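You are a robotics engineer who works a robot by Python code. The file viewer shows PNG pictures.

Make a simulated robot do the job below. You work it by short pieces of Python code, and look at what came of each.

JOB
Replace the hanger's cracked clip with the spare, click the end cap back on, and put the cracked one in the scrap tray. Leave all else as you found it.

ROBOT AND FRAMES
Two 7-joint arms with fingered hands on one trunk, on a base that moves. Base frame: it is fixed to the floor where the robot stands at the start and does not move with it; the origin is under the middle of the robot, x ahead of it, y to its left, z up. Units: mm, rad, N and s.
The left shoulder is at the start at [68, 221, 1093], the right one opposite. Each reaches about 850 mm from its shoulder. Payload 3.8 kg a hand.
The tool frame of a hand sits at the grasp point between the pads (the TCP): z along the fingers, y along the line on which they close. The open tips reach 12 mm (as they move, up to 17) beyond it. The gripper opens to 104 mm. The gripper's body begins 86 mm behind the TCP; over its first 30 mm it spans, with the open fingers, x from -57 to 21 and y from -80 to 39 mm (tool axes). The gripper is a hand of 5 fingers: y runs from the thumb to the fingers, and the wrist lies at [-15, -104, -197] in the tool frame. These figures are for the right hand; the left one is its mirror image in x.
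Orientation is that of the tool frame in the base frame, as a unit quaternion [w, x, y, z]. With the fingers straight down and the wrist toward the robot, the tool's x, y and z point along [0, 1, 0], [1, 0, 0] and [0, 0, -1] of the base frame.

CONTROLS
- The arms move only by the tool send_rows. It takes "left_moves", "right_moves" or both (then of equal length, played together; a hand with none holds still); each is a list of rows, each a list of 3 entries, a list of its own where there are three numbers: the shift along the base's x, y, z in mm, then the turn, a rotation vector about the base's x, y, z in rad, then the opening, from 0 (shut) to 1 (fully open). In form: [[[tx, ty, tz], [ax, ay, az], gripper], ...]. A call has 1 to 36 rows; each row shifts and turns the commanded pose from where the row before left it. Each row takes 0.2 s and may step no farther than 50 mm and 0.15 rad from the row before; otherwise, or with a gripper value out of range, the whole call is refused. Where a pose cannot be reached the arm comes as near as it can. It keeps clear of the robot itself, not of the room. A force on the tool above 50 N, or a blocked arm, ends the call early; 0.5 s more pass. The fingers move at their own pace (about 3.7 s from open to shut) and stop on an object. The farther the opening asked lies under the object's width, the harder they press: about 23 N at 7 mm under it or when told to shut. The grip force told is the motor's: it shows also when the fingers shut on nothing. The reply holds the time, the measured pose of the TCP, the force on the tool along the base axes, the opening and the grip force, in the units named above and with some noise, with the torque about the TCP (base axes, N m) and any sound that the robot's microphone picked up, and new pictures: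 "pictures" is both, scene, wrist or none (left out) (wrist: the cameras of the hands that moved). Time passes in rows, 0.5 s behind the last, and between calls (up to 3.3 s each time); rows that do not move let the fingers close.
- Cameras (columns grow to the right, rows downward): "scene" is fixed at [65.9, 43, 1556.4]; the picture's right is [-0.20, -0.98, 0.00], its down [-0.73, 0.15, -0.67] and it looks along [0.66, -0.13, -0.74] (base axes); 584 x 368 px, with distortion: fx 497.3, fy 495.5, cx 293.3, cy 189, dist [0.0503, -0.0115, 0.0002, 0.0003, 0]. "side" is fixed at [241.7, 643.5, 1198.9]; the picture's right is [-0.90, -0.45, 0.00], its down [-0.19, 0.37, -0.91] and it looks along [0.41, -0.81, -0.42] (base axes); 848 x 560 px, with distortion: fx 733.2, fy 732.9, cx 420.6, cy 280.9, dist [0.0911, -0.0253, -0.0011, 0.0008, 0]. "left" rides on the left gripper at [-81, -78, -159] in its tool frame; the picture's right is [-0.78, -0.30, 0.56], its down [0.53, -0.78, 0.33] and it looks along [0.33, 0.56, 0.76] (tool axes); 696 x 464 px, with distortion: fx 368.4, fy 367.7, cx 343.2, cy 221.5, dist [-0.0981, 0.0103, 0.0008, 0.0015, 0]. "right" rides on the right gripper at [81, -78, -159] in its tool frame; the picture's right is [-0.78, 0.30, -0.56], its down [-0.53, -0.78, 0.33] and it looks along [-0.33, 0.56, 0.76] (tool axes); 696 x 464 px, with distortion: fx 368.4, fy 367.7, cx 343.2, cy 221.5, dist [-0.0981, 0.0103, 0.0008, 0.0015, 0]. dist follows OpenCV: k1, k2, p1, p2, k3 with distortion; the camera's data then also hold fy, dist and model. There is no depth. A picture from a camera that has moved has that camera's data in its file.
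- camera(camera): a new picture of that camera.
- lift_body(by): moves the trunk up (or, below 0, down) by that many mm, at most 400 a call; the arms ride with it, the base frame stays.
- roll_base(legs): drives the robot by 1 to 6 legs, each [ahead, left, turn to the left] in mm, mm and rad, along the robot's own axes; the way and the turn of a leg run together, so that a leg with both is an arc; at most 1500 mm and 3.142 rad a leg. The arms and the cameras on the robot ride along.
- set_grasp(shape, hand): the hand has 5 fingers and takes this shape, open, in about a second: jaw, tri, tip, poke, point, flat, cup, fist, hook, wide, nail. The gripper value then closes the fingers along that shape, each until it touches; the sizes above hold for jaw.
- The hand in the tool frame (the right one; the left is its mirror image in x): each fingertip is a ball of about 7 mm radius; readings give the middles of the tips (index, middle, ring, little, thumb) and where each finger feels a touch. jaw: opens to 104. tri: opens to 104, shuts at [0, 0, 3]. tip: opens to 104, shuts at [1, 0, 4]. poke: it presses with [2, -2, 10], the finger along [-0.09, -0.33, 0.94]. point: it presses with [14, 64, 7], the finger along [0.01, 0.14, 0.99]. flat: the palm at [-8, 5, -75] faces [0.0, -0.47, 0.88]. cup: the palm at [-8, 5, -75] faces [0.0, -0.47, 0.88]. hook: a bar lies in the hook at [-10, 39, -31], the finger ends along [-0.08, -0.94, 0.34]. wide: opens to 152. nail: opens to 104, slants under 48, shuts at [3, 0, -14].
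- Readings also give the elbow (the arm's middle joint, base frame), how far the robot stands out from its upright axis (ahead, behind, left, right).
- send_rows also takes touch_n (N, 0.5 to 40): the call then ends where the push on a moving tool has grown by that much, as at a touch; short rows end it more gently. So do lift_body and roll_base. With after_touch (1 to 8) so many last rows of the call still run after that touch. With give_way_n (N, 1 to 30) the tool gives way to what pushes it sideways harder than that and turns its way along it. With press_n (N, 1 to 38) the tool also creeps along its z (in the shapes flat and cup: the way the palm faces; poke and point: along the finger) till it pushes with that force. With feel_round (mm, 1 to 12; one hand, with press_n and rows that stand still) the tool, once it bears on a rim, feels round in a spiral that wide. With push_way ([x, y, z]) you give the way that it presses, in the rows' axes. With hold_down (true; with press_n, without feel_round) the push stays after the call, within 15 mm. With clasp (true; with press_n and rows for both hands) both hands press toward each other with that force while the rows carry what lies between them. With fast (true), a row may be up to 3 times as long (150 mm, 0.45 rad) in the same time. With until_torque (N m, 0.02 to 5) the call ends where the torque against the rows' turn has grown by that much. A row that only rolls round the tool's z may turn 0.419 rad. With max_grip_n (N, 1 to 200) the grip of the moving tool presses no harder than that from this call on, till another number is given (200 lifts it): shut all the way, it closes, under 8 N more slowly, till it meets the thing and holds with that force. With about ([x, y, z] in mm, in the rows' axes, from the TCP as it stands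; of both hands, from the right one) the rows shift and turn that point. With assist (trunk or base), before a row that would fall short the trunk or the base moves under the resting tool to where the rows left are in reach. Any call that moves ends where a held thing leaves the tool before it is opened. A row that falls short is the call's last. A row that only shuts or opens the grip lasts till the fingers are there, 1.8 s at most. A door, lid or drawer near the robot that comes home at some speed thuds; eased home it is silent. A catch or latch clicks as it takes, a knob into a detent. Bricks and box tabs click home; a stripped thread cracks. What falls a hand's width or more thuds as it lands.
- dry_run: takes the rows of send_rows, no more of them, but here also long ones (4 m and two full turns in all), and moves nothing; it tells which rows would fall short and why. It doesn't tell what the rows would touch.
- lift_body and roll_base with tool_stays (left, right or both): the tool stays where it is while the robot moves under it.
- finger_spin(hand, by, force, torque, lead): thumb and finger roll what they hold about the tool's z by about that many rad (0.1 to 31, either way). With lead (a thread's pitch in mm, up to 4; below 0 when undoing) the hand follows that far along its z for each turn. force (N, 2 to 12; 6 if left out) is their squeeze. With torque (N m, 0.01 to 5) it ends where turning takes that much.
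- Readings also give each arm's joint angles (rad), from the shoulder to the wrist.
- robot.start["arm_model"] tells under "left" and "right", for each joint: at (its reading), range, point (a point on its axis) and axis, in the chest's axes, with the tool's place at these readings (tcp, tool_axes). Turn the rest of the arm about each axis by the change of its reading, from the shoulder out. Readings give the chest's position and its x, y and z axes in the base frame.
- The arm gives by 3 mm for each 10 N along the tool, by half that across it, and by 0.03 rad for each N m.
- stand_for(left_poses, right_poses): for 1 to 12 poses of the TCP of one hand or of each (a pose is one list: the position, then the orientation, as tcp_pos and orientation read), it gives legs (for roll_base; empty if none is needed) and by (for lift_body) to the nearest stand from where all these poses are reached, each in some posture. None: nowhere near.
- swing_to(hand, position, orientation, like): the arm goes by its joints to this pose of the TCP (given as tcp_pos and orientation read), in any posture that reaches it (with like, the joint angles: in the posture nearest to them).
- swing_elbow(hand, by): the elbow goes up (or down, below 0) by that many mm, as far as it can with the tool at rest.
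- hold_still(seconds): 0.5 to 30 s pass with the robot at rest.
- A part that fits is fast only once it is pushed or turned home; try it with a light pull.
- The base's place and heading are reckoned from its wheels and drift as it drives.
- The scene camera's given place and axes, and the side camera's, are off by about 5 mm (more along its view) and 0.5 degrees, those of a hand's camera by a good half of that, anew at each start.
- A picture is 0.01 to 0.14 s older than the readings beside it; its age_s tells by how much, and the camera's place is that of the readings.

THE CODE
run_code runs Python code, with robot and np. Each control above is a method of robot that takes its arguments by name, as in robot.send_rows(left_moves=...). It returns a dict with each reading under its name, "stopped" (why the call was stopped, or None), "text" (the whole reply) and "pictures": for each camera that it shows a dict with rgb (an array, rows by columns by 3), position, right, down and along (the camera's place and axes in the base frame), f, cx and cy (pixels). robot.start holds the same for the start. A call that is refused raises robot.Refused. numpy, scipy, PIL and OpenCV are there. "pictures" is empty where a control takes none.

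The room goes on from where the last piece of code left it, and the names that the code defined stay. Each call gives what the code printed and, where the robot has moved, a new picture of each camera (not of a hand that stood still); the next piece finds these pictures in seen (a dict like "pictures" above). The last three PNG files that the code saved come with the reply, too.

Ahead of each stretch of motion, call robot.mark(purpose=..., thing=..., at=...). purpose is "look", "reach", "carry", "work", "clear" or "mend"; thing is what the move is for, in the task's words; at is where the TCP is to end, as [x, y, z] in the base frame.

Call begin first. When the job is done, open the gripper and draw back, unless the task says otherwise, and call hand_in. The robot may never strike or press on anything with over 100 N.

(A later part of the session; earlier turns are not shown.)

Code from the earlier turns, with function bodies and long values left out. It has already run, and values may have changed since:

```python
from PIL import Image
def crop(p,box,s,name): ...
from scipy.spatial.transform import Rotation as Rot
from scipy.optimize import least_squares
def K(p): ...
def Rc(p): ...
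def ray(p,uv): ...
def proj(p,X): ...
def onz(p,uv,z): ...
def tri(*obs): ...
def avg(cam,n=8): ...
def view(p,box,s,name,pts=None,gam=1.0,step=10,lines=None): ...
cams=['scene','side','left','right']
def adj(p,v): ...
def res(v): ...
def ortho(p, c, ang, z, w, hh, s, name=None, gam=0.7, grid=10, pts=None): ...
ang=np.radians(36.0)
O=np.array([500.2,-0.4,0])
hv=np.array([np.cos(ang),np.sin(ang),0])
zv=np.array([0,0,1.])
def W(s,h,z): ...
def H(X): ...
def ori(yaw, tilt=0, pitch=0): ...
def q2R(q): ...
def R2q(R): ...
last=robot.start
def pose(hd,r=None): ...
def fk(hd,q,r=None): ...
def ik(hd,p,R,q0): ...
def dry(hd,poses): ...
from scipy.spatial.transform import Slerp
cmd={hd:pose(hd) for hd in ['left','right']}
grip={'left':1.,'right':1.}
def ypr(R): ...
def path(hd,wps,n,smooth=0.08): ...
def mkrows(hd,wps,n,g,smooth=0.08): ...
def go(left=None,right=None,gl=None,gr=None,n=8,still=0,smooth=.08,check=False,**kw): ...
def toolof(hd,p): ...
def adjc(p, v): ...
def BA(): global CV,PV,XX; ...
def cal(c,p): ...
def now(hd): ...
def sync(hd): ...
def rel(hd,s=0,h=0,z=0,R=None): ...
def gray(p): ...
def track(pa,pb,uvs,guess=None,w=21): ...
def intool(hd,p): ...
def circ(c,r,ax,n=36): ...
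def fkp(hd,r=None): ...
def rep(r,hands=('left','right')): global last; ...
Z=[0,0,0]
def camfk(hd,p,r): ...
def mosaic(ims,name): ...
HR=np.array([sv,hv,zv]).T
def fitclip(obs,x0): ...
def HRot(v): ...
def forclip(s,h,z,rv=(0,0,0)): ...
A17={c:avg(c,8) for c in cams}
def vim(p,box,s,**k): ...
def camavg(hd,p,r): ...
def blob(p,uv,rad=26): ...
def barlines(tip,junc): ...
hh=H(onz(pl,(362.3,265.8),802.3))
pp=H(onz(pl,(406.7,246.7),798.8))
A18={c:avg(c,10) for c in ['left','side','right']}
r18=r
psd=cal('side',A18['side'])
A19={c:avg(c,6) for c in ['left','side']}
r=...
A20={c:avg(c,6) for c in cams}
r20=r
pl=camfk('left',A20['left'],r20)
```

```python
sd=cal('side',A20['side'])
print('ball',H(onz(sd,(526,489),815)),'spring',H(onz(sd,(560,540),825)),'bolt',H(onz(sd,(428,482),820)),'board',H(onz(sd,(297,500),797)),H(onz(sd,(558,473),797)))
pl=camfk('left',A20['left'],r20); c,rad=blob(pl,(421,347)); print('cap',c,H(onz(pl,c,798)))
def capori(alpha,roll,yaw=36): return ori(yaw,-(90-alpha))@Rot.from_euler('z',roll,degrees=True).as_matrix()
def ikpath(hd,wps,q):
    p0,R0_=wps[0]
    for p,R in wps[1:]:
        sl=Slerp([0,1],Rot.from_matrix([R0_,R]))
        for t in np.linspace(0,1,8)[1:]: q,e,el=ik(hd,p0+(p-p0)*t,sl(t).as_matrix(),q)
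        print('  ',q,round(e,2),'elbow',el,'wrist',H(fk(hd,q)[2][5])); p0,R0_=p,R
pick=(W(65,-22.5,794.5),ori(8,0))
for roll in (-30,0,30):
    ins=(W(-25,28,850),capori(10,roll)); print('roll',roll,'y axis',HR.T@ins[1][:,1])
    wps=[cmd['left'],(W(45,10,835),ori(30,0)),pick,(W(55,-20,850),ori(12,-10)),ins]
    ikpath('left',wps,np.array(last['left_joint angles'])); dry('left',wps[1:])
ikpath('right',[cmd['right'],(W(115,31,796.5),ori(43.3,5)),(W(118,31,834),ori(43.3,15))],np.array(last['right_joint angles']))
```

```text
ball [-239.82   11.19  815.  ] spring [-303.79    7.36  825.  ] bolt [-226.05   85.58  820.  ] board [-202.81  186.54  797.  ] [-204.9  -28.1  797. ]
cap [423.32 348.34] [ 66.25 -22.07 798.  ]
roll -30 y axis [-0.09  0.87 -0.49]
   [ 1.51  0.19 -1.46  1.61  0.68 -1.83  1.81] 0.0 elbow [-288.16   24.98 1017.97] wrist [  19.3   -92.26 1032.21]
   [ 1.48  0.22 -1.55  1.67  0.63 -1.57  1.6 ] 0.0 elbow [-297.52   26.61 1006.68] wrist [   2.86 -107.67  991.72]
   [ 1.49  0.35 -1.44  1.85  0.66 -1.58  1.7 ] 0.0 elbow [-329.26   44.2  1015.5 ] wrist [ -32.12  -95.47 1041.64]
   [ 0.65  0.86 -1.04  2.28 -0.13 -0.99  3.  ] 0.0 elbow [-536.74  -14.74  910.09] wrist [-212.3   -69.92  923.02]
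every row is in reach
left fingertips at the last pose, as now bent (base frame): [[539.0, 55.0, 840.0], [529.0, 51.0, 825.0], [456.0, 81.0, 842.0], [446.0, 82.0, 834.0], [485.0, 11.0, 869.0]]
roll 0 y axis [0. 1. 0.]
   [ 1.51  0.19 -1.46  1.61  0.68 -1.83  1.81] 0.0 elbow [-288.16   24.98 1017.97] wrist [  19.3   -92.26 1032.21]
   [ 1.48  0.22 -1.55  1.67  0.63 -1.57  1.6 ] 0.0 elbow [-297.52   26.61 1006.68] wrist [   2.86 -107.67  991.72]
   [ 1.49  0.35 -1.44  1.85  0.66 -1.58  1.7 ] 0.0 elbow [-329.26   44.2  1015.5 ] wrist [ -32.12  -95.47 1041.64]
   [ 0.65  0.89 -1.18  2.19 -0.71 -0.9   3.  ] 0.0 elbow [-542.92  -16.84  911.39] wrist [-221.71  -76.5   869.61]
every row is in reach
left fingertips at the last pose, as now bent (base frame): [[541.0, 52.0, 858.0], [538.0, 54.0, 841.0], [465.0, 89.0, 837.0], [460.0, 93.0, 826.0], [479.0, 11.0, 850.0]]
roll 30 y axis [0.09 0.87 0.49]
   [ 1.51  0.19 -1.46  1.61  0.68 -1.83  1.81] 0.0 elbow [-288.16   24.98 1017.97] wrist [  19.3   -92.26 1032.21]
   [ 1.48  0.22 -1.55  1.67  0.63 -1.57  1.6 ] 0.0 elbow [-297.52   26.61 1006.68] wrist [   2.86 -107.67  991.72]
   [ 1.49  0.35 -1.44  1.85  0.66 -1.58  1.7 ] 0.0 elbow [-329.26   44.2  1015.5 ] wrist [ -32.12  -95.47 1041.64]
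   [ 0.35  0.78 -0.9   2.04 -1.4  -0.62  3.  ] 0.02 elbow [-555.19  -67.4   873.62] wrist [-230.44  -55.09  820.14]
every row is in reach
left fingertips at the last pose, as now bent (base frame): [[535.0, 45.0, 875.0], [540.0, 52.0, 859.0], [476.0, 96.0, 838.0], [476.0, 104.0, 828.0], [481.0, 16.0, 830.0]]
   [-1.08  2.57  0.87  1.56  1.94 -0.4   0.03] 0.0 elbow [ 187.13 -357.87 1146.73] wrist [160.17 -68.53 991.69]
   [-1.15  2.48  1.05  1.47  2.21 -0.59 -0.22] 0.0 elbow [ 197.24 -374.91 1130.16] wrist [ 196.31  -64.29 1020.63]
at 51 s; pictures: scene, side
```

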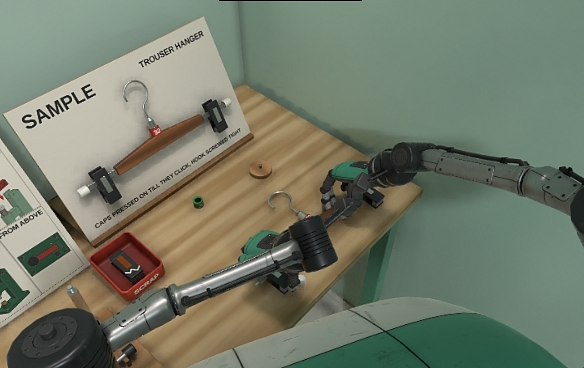

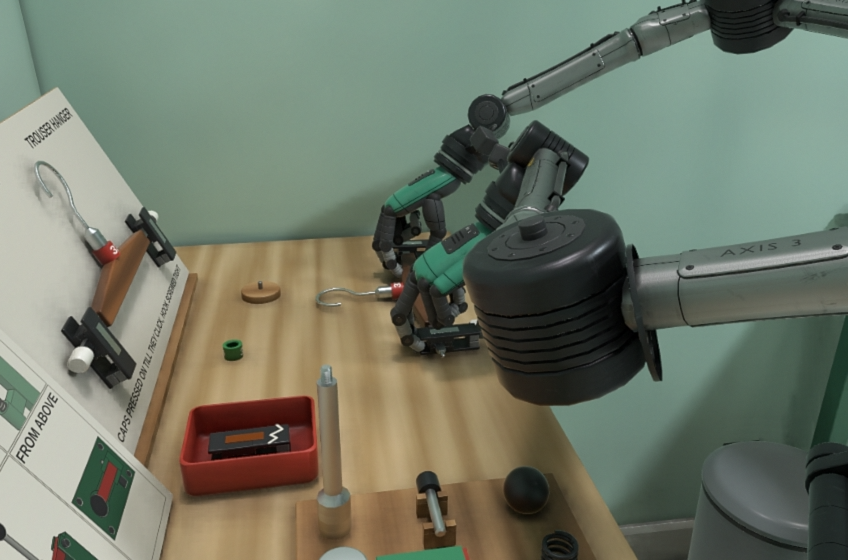

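```python
def ikel(hd,p,R,q0,ez):
    def f(q):
        a,b,P=fk(hd,q); return np.r_[a-p,200*Rot.from_matrix(b@R.T).as_rotvec(),P[3][2]-ez]
    s=least_squares(f,q0); return s.x,np.abs(s.fun).max(),H(fk(hd,s.x)[2][3]),H(fk(hd,s.x)[2][5])
q0=np.array([0.8,0.86,-1.04,2.28,-0.13,-0.99,3.])
for al in (10,16,22):
  for dy in (0,15):
    for roll in (-40,-20,0,20):
        d=np.array([np.cos(np.radians(dy))*np.cos(np.radians(al)),np.sin(np.radians(dy))*np.cos(np.radians(al)),-np.sin(np.radians(al))])
        g=np.array([118,40,790+232*np.sin(np.radians(al))]); p=W(*(g-130*d))
        q,e,el,wr=ikel('left',p,capori(al,roll,36+dy),q0,975); print(al,dy,roll,q,round(e,1),el.round(),wr.round())
```

```text
10 0 -40 [ 1.13  0.92 -1.41  2.23  0.1  -0.99  3.3 ] 0.0 [-510.   38.  975.] [-194.  -50.  942.]
10 0 -20 [ 1.16  0.91 -1.56  2.2  -0.28 -1.02  3.29] 0.0 [-506.   39.  975.] [-200.  -63.  909.]
10 0 0 [ 1.19  0.89 -1.69  2.14 -0.63 -1.05  3.26] 0.0 [-502.   40.  975.] [-207.  -65.  872.]
10 0 20 [ 1.21  0.88 -1.79  2.05 -0.96 -1.07  3.23] 0.0 [-497.   41.  975.] [-213.  -53.  838.]
10 15 -40 [ 1.29  0.68 -1.64  2.24  0.01 -1.46  3.63] 0.0 [-437.   49.  975.] [-161. -127.  942.]
10 15 -20 [ 1.32  0.64 -1.79  2.2  -0.24 -1.56  3.48] 0.0 [-422.   49.  975.] [-163. -142.  909.]
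10 15 0 [ 1.34  0.61 -1.91  2.14 -0.49 -1.62  3.31] 0.0 [-414.   49.  975.] [-169. -145.  872.]
10 15 20 [ 1.35  0.6  -2.01  2.07 -0.73 -1.62  3.13] 0.0 [-414.   49.  975.] [-177. -136.  838.]
16 0 -40 [ 1.14  0.87 -1.25  2.27  0.34 -1.17  3.09] 0.0 [-497.   41.  975.] [-181.  -50.  998.]
16 0 -20 [ 1.14  0.9  -1.38  2.28 -0.01 -1.12  3.01] 0.0 [-503.   40.  975.] [-190.  -63.  965.]
16 0 0 [ 1.14  0.92 -1.49  2.25 -0.36 -1.05  2.95] 0.0 [-510.   38.  975.] [-201.  -64.  930.]
16 0 20 [ 1.13  0.94 -1.56  2.18 -0.72 -0.96  2.91] 0.0 [-517.   35.  975.] [-210.  -53.  896.]
16 15 -40 [ 1.27  0.65 -1.45  2.28  0.21 -1.58  3.44] 0.0 [-427.   49.  975.] [-148. -124.  998.]
16 15 -20 [ 1.29  0.64 -1.59  2.27 -0.06 -1.62  3.26] 0.0 [-423.   49.  975.] [-153. -140.  965.]
16 15 0 [ 1.31  0.65 -1.72  2.24 -0.34 -1.61  3.07] 0.0 [-426.   49.  975.] [-163. -143.  930.]
16 15 20 [ 1.31  0.68 -1.81  2.2  -0.61 -1.55  2.89] 0.0 [-436.   49.  975.] [-175. -135.  896.]
22 0 -40 [ 1.17  0.78 -1.11  2.26  0.52 -1.38  2.93] 0.0 [-470.   47.  975.] [-164.  -50. 1051.]
22 0 -20 [ 1.16  0.84 -1.22  2.3   0.22 -1.28  2.79] 0.0 [-485.   44.  975.] [-177.  -63. 1020.]
22 0 0 [ 1.13  0.89 -1.31  2.31 -0.09 -1.13  2.67] 0.0 [-503.   40.  975.] [-191.  -64.  986.]
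22 0 20 [ 1.09  0.95 -1.36  2.28 -0.41 -0.95  2.59] 0.0 [-521.   34.  975.] [-204.  -53.  953.]
22 15 -40 [ 1.28  0.58 -1.28  2.26  0.38 -1.73  3.27] 0.0 [-405.   48.  975.] [-132. -120. 1051.]
22 15 -20 [ 1.29  0.59 -1.41  2.29  0.11 -1.72  3.06] 0.0 [-410.   48.  975.] [-140. -136. 1020.]
22 15 0 [ 1.29  0.64 -1.53  2.3  -0.16 -1.66  2.85] 0.0 [-422.   49.  975.] [-153. -141.  986.]
22 15 20 [ 1.28  0.7  -1.62  2.3  -0.42 -1.53  2.66] 0.0 [-442.   49.  975.] [-169. -133.  953.]
at 51 s; pictures: none, as the robot has not moved
```

```python
robot.mark(purpose='clear',thing='spare clip',at=W(39,18,832).round().tolist())
r=robot.send_rows(left_moves=[[Z,Z,.76]]); grip['left']=.76; rep(r,['left'])
if 'left_touch' not in r:
    robot.mark(purpose='reach',thing='end cap',at=W(65.1,-22.9,794.5).round().tolist())
    r=go(left=[(W(39,17,834),ori(35,-1,1.5)),(W(62,-20,836),ori(10,0)),(W(65.1,-22.9,815),ori(8,0))],gl=[.76]*3+[.21]*9,n=12,smooth=.06)
    A21={c:avg(c,6) for c in cams}; r21=r
    pl=camfk('left',A21['left'],r21); a,R=fkp('left'); T=a+np.array(r['left_fingertips'])@R.T
    ortho(pl,O,ang,798,(15,115),(-65,45),8,'a.png',grid=5,pts=T[[0,1,4]])
```

```text
t 52.4 stopped None chest [29.6, -1.1, 1100.2]
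left read [ 38.29  18.16 798.7 ] fk [ 39.44  18.68 799.1 ] cmd [ 38.74  18.19 799.24] ypr [37.31 -1.27  2.57] F(s,h,z) [-0.03  0.13 -0.14] open 78.0 gf 0.1
  tips tool [[-8.9, 45.5, 3.9], [8.5, 46.8, 4.1], [0.7, -47.6, 2.9]]  H [[47.5, 64.2, 793.5], [30.1, 65.1, 792.8], [39.8, -29.0, 798.2]]
  * right_touch [[7.7, 14.9, 3.1], [-10.0, 13.5, 3.1], None, None, [0.2, -10.7, 2.4]]
t 55.5 stopped None chest [29.6, -1.1, 1100.2]
left read [ 66.6  -23.17 813.6 ] fk [ 66.3  -23.39 813.54] cmd [ 65.1 -22.9 815. ] ypr [8.28 0.09 0.07] F(s,h,z) [-1.42 -0.08  0.3 ] open 23.2 gf 0.0
  tips tool [[-8.6, 18.3, 3.8], [8.6, 17.8, 4.3], [0.1, -18.8, 2.8]]  H [[82.4, -11.2, 809.7], [67.0, -3.6, 809.3], [57.4, -40.0, 810.7]]
right read [229.23  29.   796.7 ] fk [230.5   27.9  796.52] cmd [227.5  29.1 798.4] ypr [28.81 12.34  0.1 ] F(s,h,z) [ 0.32 -0.24 -0.7 ] open 22.5 gf 22.6
  tips tool [[8.4, 19.4, 4.1], [-10.2, 19.4, 2.4], [0.1, -14.8, 2.1]]  H [[223.9, 48.3, 794.2], [242.3, 46.0, 792.0], [228.1, 13.3, 794.5]]
  * right_touch [[7.8, 14.6, 3.4], [-10.0, 13.1, 3.1], None, None, [0.7, -9.7, 1.6]]
at 55 s; pictures: scene, left, side, a.png
```

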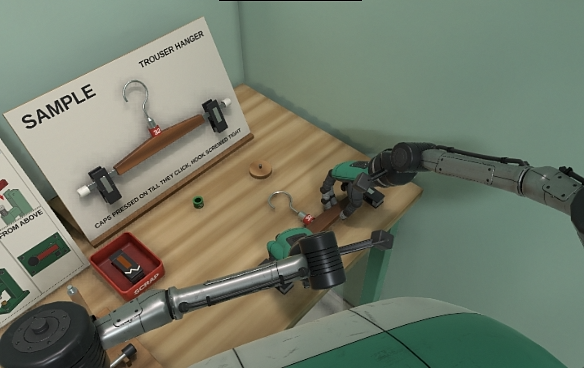

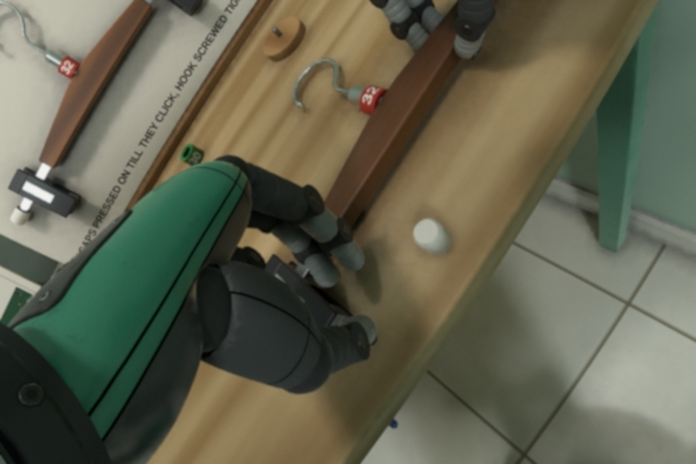

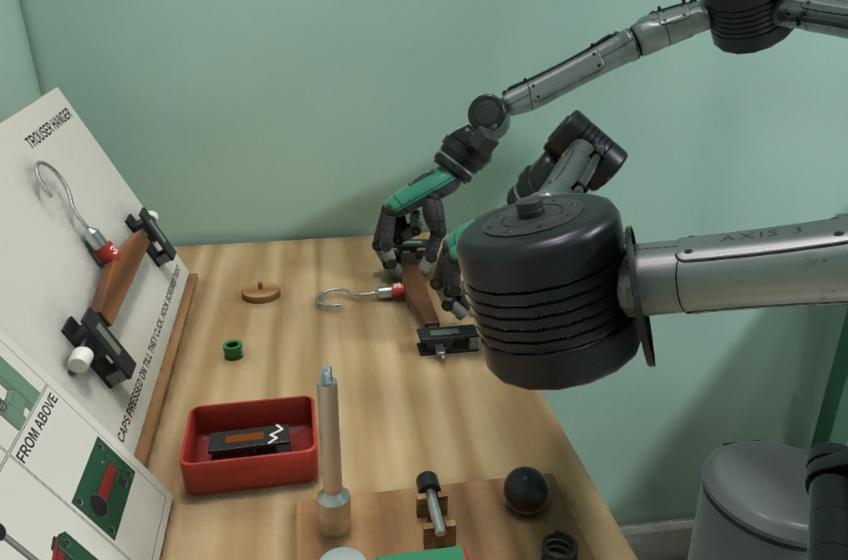

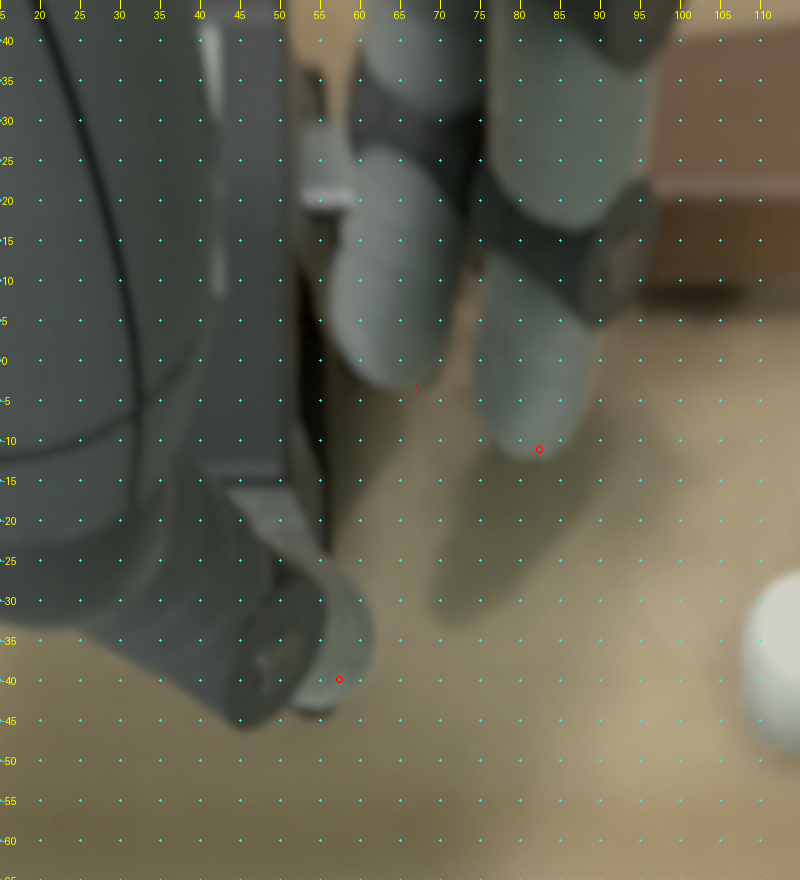

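```python
ims=[]
for p in [A21['left'],seen['left']]+[robot.camera(camera='left')['pictures']['left'] for i in range(2)]:
    ims.append(vim(p,(390,195,480,285),4,gam=.8))
mosaic(ims,'a.png')
p=robot.camera(camera='right')['pictures']['right']; Image.fromarray(p['rgb']).save('b.png')
mosaic([vim(A20['left'],(395,315,465,385),5),vim(A19['left'],(465,282,535,352),5),vim(A18['left'],(510,255,580,325),5),vim(A17['left'],(558,242,628,312),5)],'c.png')
print(r21['text'][-600:])
```

```text
[[8.4, 19.4, 4.1], [-10.2, 19.4, 2.4], [-24.9, -3.6, -65.6], [-37.2, -5.0, -70.2], [0.1, -14.8, 2.1]]
right_touch: [[7.8, 14.6, 3.4], [-10.0, 13.1, 3.1], -, -, [0.7, -9.7, 1.6]]
right_joint angles: [-1.143, 2.515, 0.848, 1.246, 2.412, -0.483, -0.309]
right_elbow: [317.7, -372.2, 1127.4]
left joints allow a turn about the tool's z of: [2.967, -1.571]
trunk travel left (down, up): [-176.0, 280.0]
robot x, y, heading: [1.5, 0.1, -0.005]
stands out: [721.0, 364.0, 310.0, 452.0]
chest position: [29.6, -1.1, 1100.2]
chest axes: [[0.9789, 0.0, -0.2046], [0.0, 1.0, 0.0001], [0.2046, -0.0001, 0.9789]]
at 55 s; pictures: a.png, b.png, c.png
```

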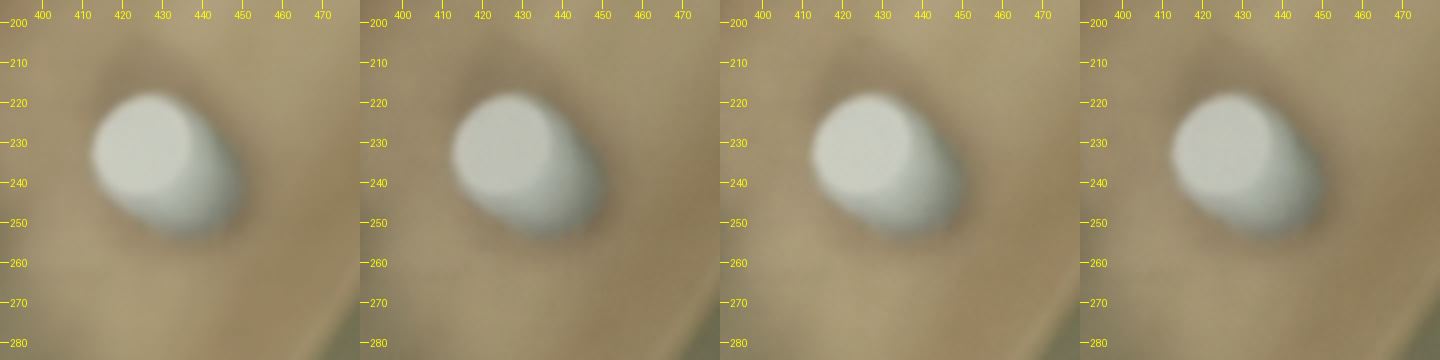

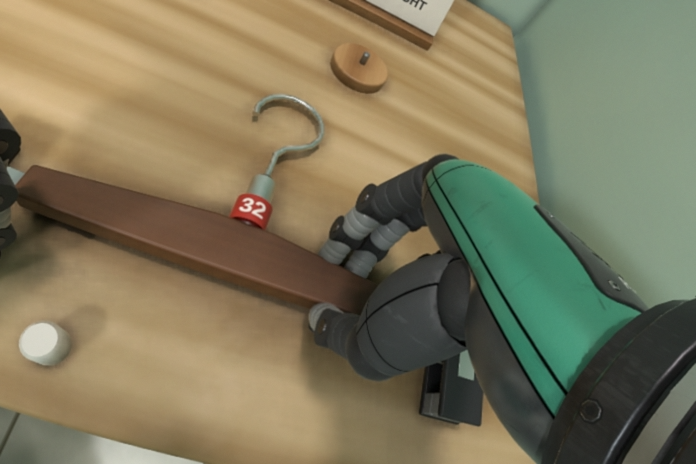

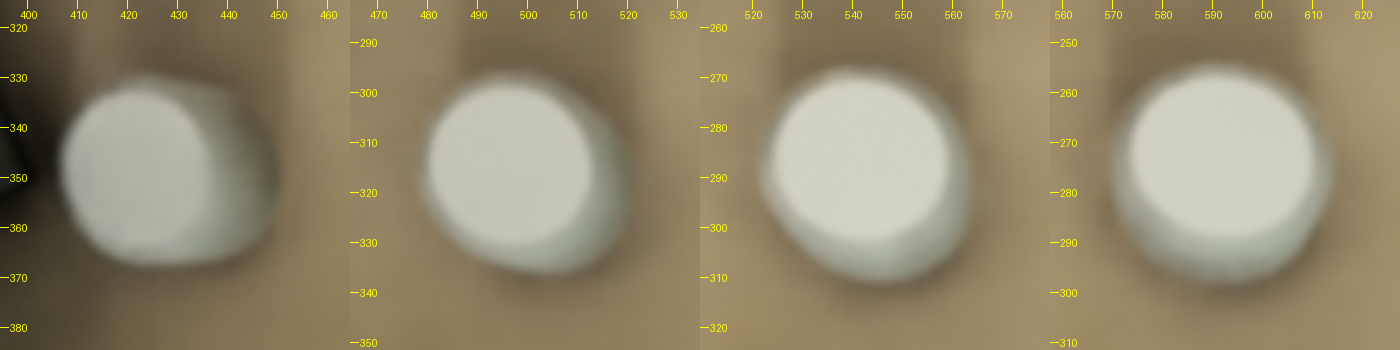

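```python
pl=camfk('left',A21['left'],r21); pr=camfk('right',A21['right'],r21)
c1,_=blob(pl,(424,230)); c2,_=blob(pr,(38,341)); X,e=tri((pl,c1),(pr,c2)); print(c1,c2,H(X),e,H(onz(pl,c1,798)),H(onz(pr,c2,798)))
capx=onz(pl,c1,798); Rp_=ori(8,0)
tp=capx-1.7*Rp_[:,1]; tp[2]=816; print(H(tp))
go(left=[(tp,Rp_),(tp-21*zv,Rp_)],n=6,check=True)
robot.mark(purpose='reach',thing='end cap',at=(tp-21*zv).round().tolist())
r=go(left=[((cmd['left'][0]+tp)/2+5*zv,Rp_),(tp,Rp_)],n=6,smooth=.15)
A22={c:avg(c,6) for c in ['left','right']}; r22=r
pl=camfk('left',A22['left'],r22); a,R=fkp('left'); T=a+np.array(r['left_fingertips'])@R.T
ortho(pl,O,ang,798,(75,155),(-70,20),8,'a.png',grid=5,pts=T[[0,1,4]])
Image.fromarray(A22['right']['rgb']).save('b.png')
```

```text
[425.39 231.49] [ 38.8  339.47] [116.   -32.38 795.72] [0.1 0.1] [115.76 -33.55 798.  ] [116.88 -32.57 798.  ]
[114.96 -35.05 816.  ]
every row is in reach
left fingertips at the last pose, as now bent (base frame): [[559.0, -121.0, 791.0], [556.0, -103.0, 791.0], [529.0, -90.0, 850.0], [527.0, -79.0, 857.0], [521.0, -117.0, 791.0]]
t 57.3 stopped None chest [29.9, -1.1, 1099.3]
left read [115.78 -35.79 814.8 ] fk [116.66 -35.83 816.  ] cmd [114.96 -35.05 816.  ] ypr [8.28 0.09 0.07] F(s,h,z) [ 0.03 -0.64 -0.2 ] open 23.2 gf 0.1
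  tips tool [[-8.6, 18.3, 3.8], [8.6, 17.8, 4.3], [0.1, -18.8, 2.8]]  H [[132.8, -23.7, 812.2], [117.4, -16.1, 811.7], [107.8, -52.4, 813.2]]
right read [229.23  29.   796.7 ] fk [229.67  28.1  796.58] cmd [227.5  29.1 798.4] ypr [28.81 12.34  0.1 ] F(s,h,z) [-0.37 -0.35 -1.4 ] open 22.5 gf 23.0
  tips tool [[8.4, 19.4, 4.1], [-10.2, 19.4, 2.4], [0.1, -14.8, 2.1]]  H [[223.0, 48.5, 794.3], [241.4, 46.2, 792.0], [227.3, 13.5, 794.6]]
  * right_touch [[8.2, 14.8, 3.3], [-9.8, 14.9, 3.3], None, None, [-0.1, -9.6, 1.8]]
at 57 s; pictures: scene, left, side, a.png, b.png
```

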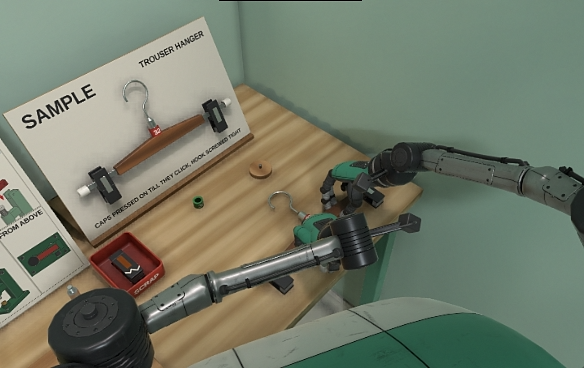

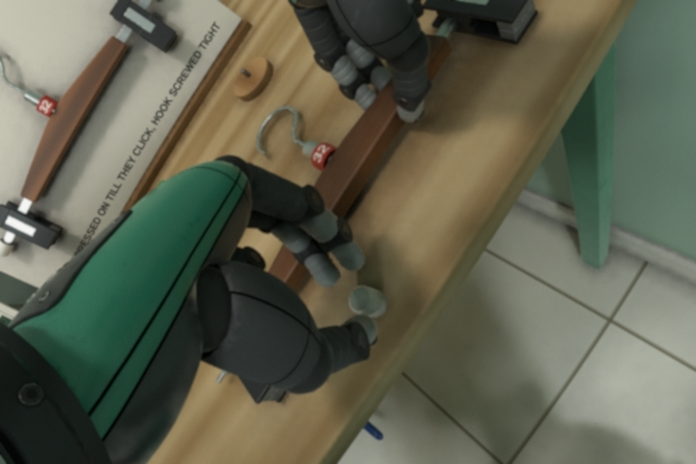

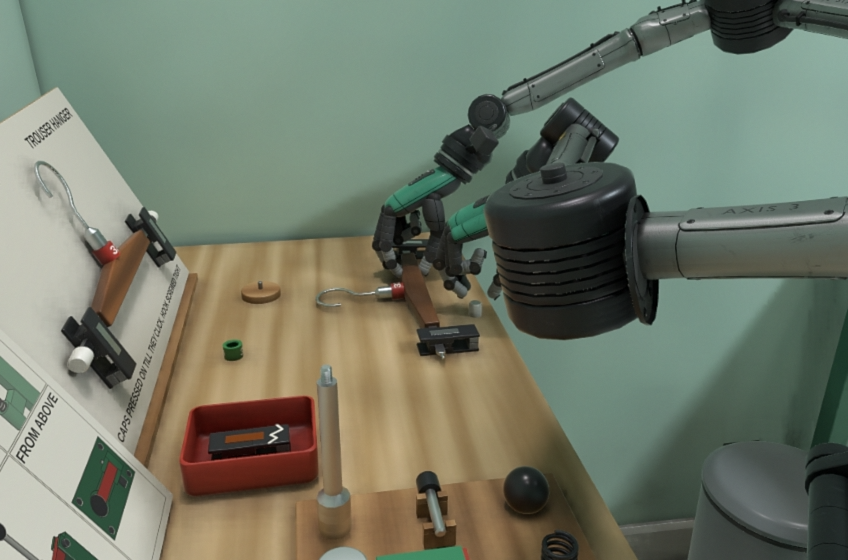

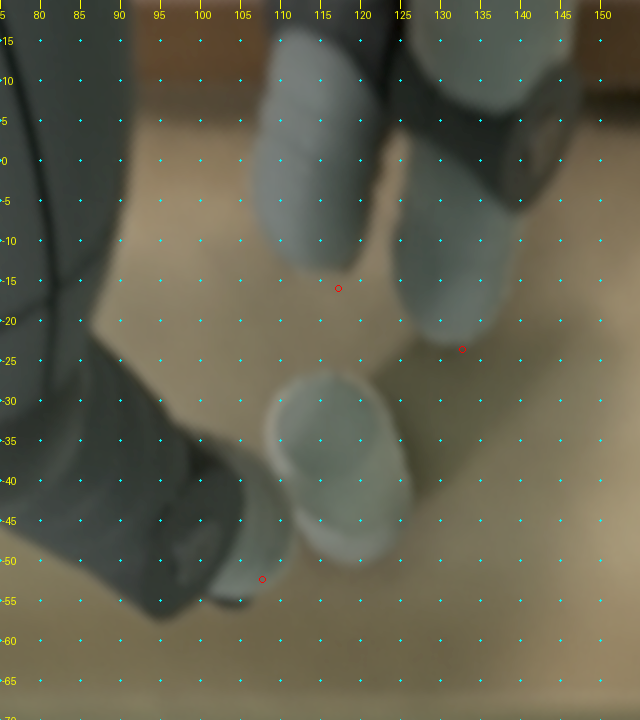

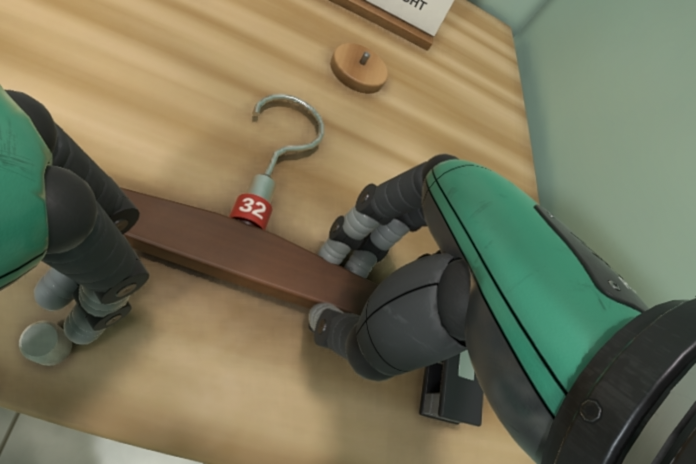

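```python
r=go(left=[rel('left',-0.7,0.9,-21)],n=5,touch_n=3)
A23={c:avg(c,6) for c in ['left','right','side']}; r23=r
pl=camfk('left',A23['left'],r23); a,R=fkp('left'); T=a+np.array(r['left_fingertips'])@R.T
mosaic([ortho(pl,O,ang,797,(85,150),(-65,5),8,grid=5,pts=T[[0,1,4]]),vim(A23['right'],(0,270,120,400),4.3,gam=.6),vim(A23['side'],(445,275,505,335),9,gam=.6,step=5)],'a.png')
```

```text
t 58.8 stopped None chest [29.9, -1.1, 1099.4]
left read [113.42 -33.58 795.  ] fk [115.13 -35.28 794.95] cmd [114.26 -34.15 795.  ] ypr [ 8.28  0.07 -0.09] F(s,h,z) [ 0.4   0.21 -0.8 ] open 23.2 gf 0.0
  tips tool [[-8.6, 18.3, 3.8], [8.6, 17.8, 4.3], [0.1, -18.8, 2.8]]  H [[131.3, -23.1, 791.2], [115.9, -15.5, 790.7], [106.3, -51.8, 792.1]]
right read [229.23  29.   796.7 ] fk [229.67  28.1  796.68] cmd [227.5  29.1 798.4] ypr [28.81 12.34  0.1 ] F(s,h,z) [ 0.58 -0.05 -1.2 ] open 22.5 gf 22.8
  tips tool [[8.4, 19.4, 4.1], [-10.2, 19.4, 2.4], [0.1, -14.8, 2.1]]  H [[223.0, 48.5, 794.4], [241.4, 46.2, 792.1], [227.3, 13.5, 794.7]]
  * right_touch [[8.0, 14.6, 3.3], [-10.0, 13.7, 3.2], None, None, [-0.4, -9.5, 2.4]]
at 59 s; pictures: scene, left, side, a.png
```

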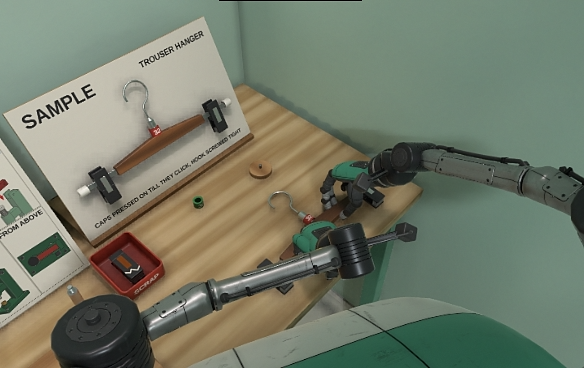

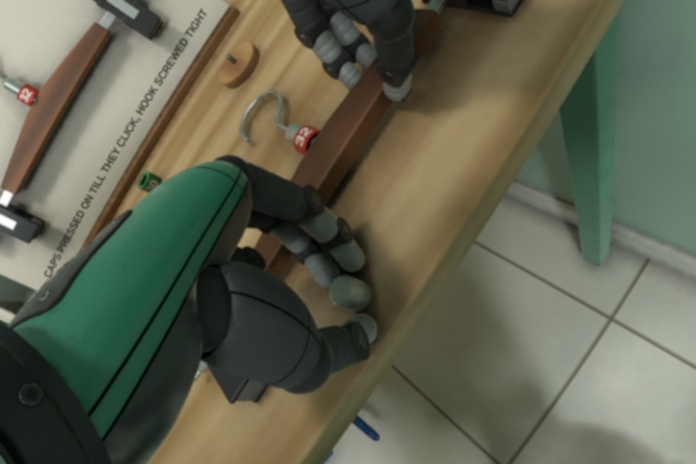

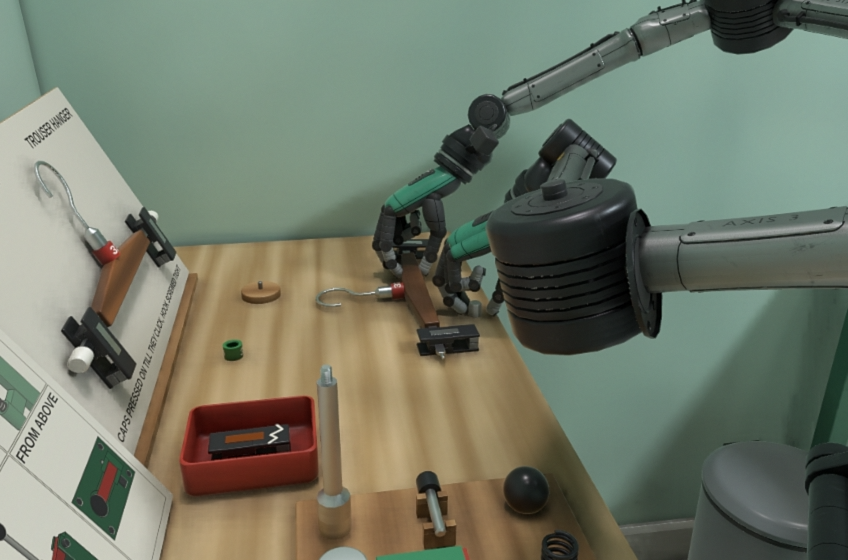

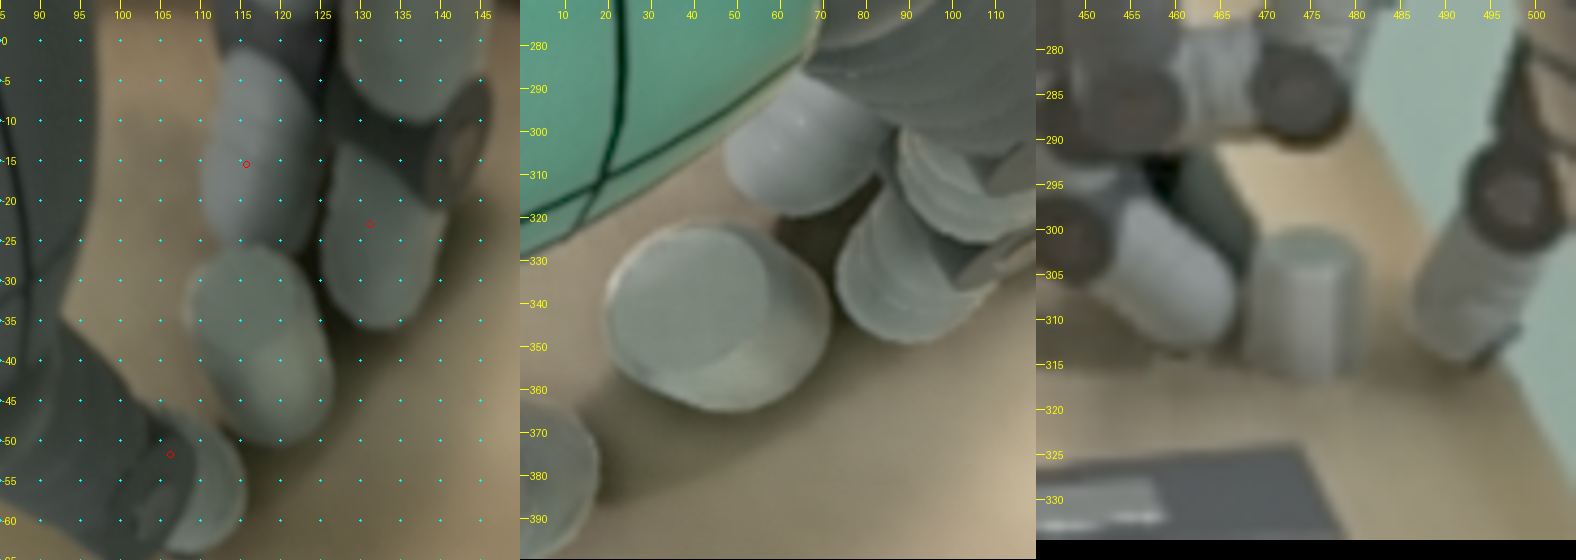

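```python
r=robot.send_rows(left_moves=[[Z,Z,0.]]*3,max_grip_n=7); grip['left']=0; rep(r)
A24={c:avg(c,6) for c in ['left','right','side']}; r24=r
mosaic([vim(A24['left'],(300,235,400,345),5,gam=.55),vim(A24['right'],(0,270,120,400),4.3,gam=.6),vim(A24['side'],(445,275,505,335),9,gam=.6,step=5)],'a.png')
```

```text
t 60.6 stopped None chest [29.8, -1.1, 1099.4]
left read [113.39 -33.8  795.2 ] fk [114.7  -35.13 794.98] cmd [114.26 -34.15 795.  ] ypr [ 8.28  0.07 -0.09] F(s,h,z) [-0.08  0.07  0.5 ] open 9.2 gf 5.2
  tips tool [[-8.7, 10.6, 4.0], [7.3, 10.8, 4.4], [-1.3, -12.8, 2.3]]  H [[127.3, -29.8, 791.0], [113.3, -22.2, 790.6], [109.9, -47.0, 792.7]]
right read [229.17  28.92 796.7 ] fk [229.56  28.06 796.78] cmd [227.5  29.1 798.4] ypr [28.81 12.34  0.1 ] F(s,h,z) [-0.04  0.06 -0.84] open 22.5 gf 23.3
  tips tool [[8.4, 19.4, 4.1], [-9.3, 19.4, 2.9], [0.1, -14.8, 2.1]]  H [[222.9, 48.4, 794.5], [240.4, 46.3, 791.9], [227.2, 13.4, 794.8]]
  * left_touch [[-5.8, 6.8, 4.1], [4.9, 6.7, 4.4], None, None, [0.2, -6.6, 2.8]]
  * right_touch [[8.2, 14.7, 3.4], [-8.9, 14.2, 2.3], None, None, [0.5, -9.5, 1.8]]
at 61 s; pictures: scene, left, side, a.png
```

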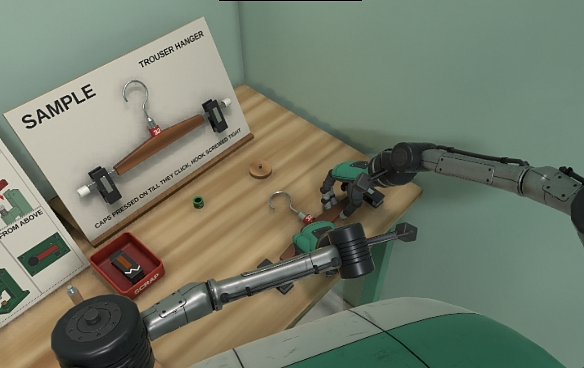

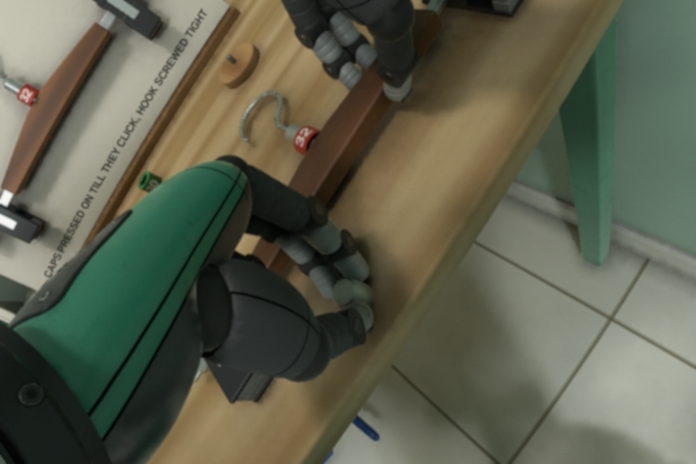

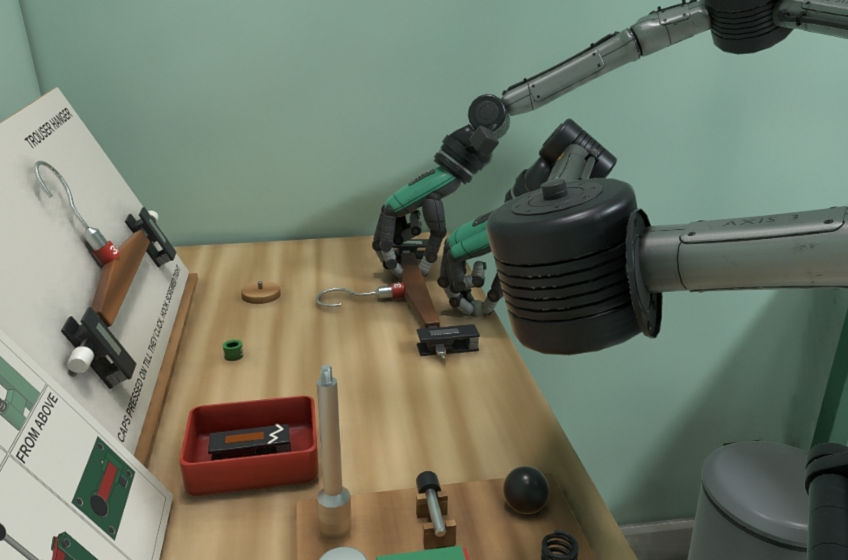

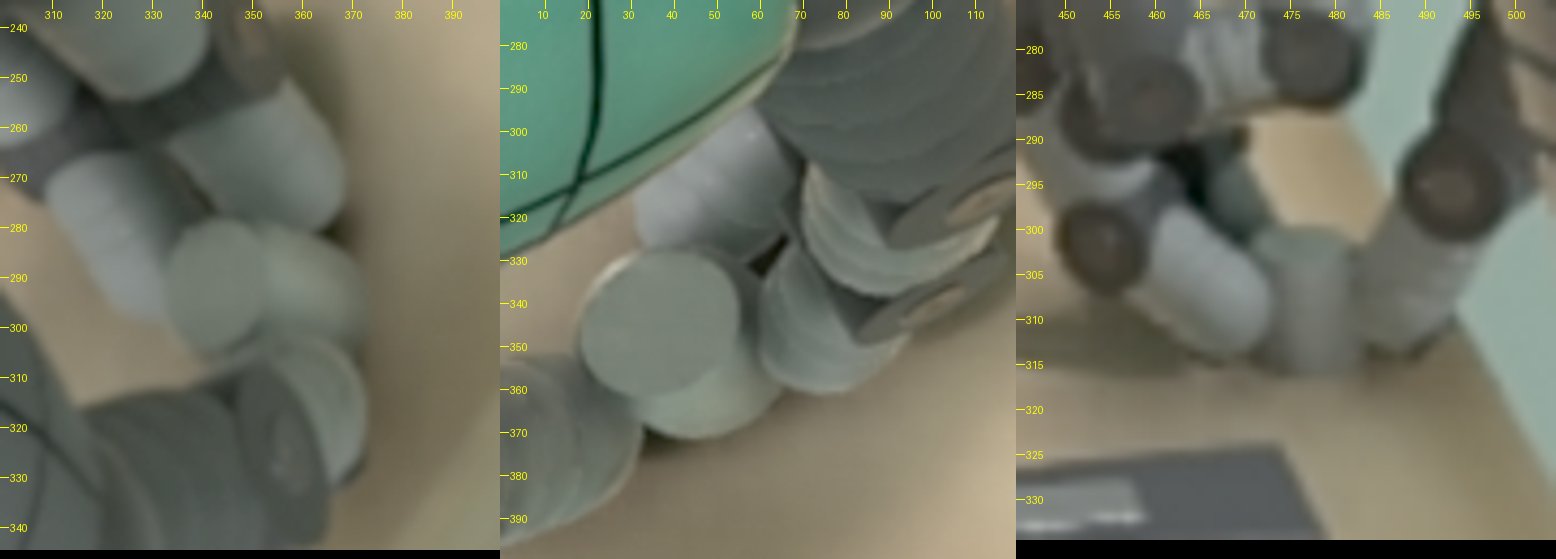

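```python
r=robot.send_rows(left_moves=[[Z,Z,0.]]*3,max_grip_n=11); rep(r,['left'])
A25={c:avg(c,6) for c in ['left','right','side']}; r25=r
mosaic([vim(A25['left'],(300,235,400,345),5,gam=.55),vim(A25['right'],(0,270,120,400),4.3,gam=.6),vim(A25['side'],(445,275,505,335),9,gam=.6,step=5)],'a.png')
pr=camfk('right',A21['right'],r21)
ortho(pr,O,ang,798,(55,215),(0,100),7,'b.png',grid=10)
AL=17
def tilted(pR,al,piv=None):
    piv=W(350,29,790) if piv is None else piv
    Q=Rot.from_rotvec(hv*np.radians(al)).as_matrix(); return (piv+Q@(pR[0]-piv),Q@pR[1])
g=(W(113,32,796.5),ori(43.3,7))
print(H(tilted(g,AL)[0]),ypr(tilted(g,AL)[1]))
wps=[cmd['right'],rel('right',0,0,30),(g[0]+30*zv,g[1]),g,tilted(g,AL)]
dry('right',wps[1:]); ikpath('right',wps,np.array(last['right_joint angles']))
```

```text
t 61.3 stopped None chest [29.8, -1.1, 1099.4]
left read [113.39 -33.8  795.3 ] fk [114.7  -35.13 794.98] cmd [114.26 -34.15 795.  ] ypr [ 8.28  0.07 -0.09] F(s,h,z) [ 0.02 -0.1   0.44] open 8.1 gf 7.8
  tips tool [[-8.7, 10.6, 4.0], [8.9, 10.2, 3.7], [-0.1, -13.5, 3.4]]  H [[127.3, -29.8, 791.0], [111.6, -21.9, 791.3], [108.5, -47.1, 791.6]]
  * left_touch [[-5.6, 6.1, 4.3], [5.8, 6.2, 3.9], None, None, [0.3, -6.9, 2.4]]
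  * right_touch [[8.2, 15.4, 2.8], [-8.7, 13.7, 3.3], None, None, [-0.4, -10.3, 1.5]]
[125.26  32.   865.51] [43.93 23.85 -2.33]
every row is in reach
right fingertips at the last pose, as now bent (base frame): [[607.0, -63.0, 867.0], [618.0, -74.0, 861.0], [629.0, -123.0, 917.0], [636.0, -133.0, 915.0], [588.0, -92.0, 864.0]]
   [-1.06  2.51  0.82  1.29  2.4  -0.51 -0.26] 0.0 elbow [ 194.37 -374.9  1147.24] wrist [ 270.47  -81.72 1017.9 ]
   [-1.    2.57  0.85  1.56  2.1  -0.44 -0.07] 0.0 elbow [ 184.6  -361.98 1164.92] wrist [ 164.91  -66.66 1020.43]
   [-1.09  2.57  0.88  1.54  2.03 -0.41 -0.05] 0.0 elbow [ 187.49 -357.21 1143.88] wrist [164.91 -66.66 990.43]
   [-1.15  2.46  1.08  1.38  2.49 -0.69 -0.4 ] 0.0 elbow [ 199.77 -380.95 1129.01] wrist [ 231.61  -66.67 1035.78]
at 61 s; pictures: scene, side, a.png, b.png
```

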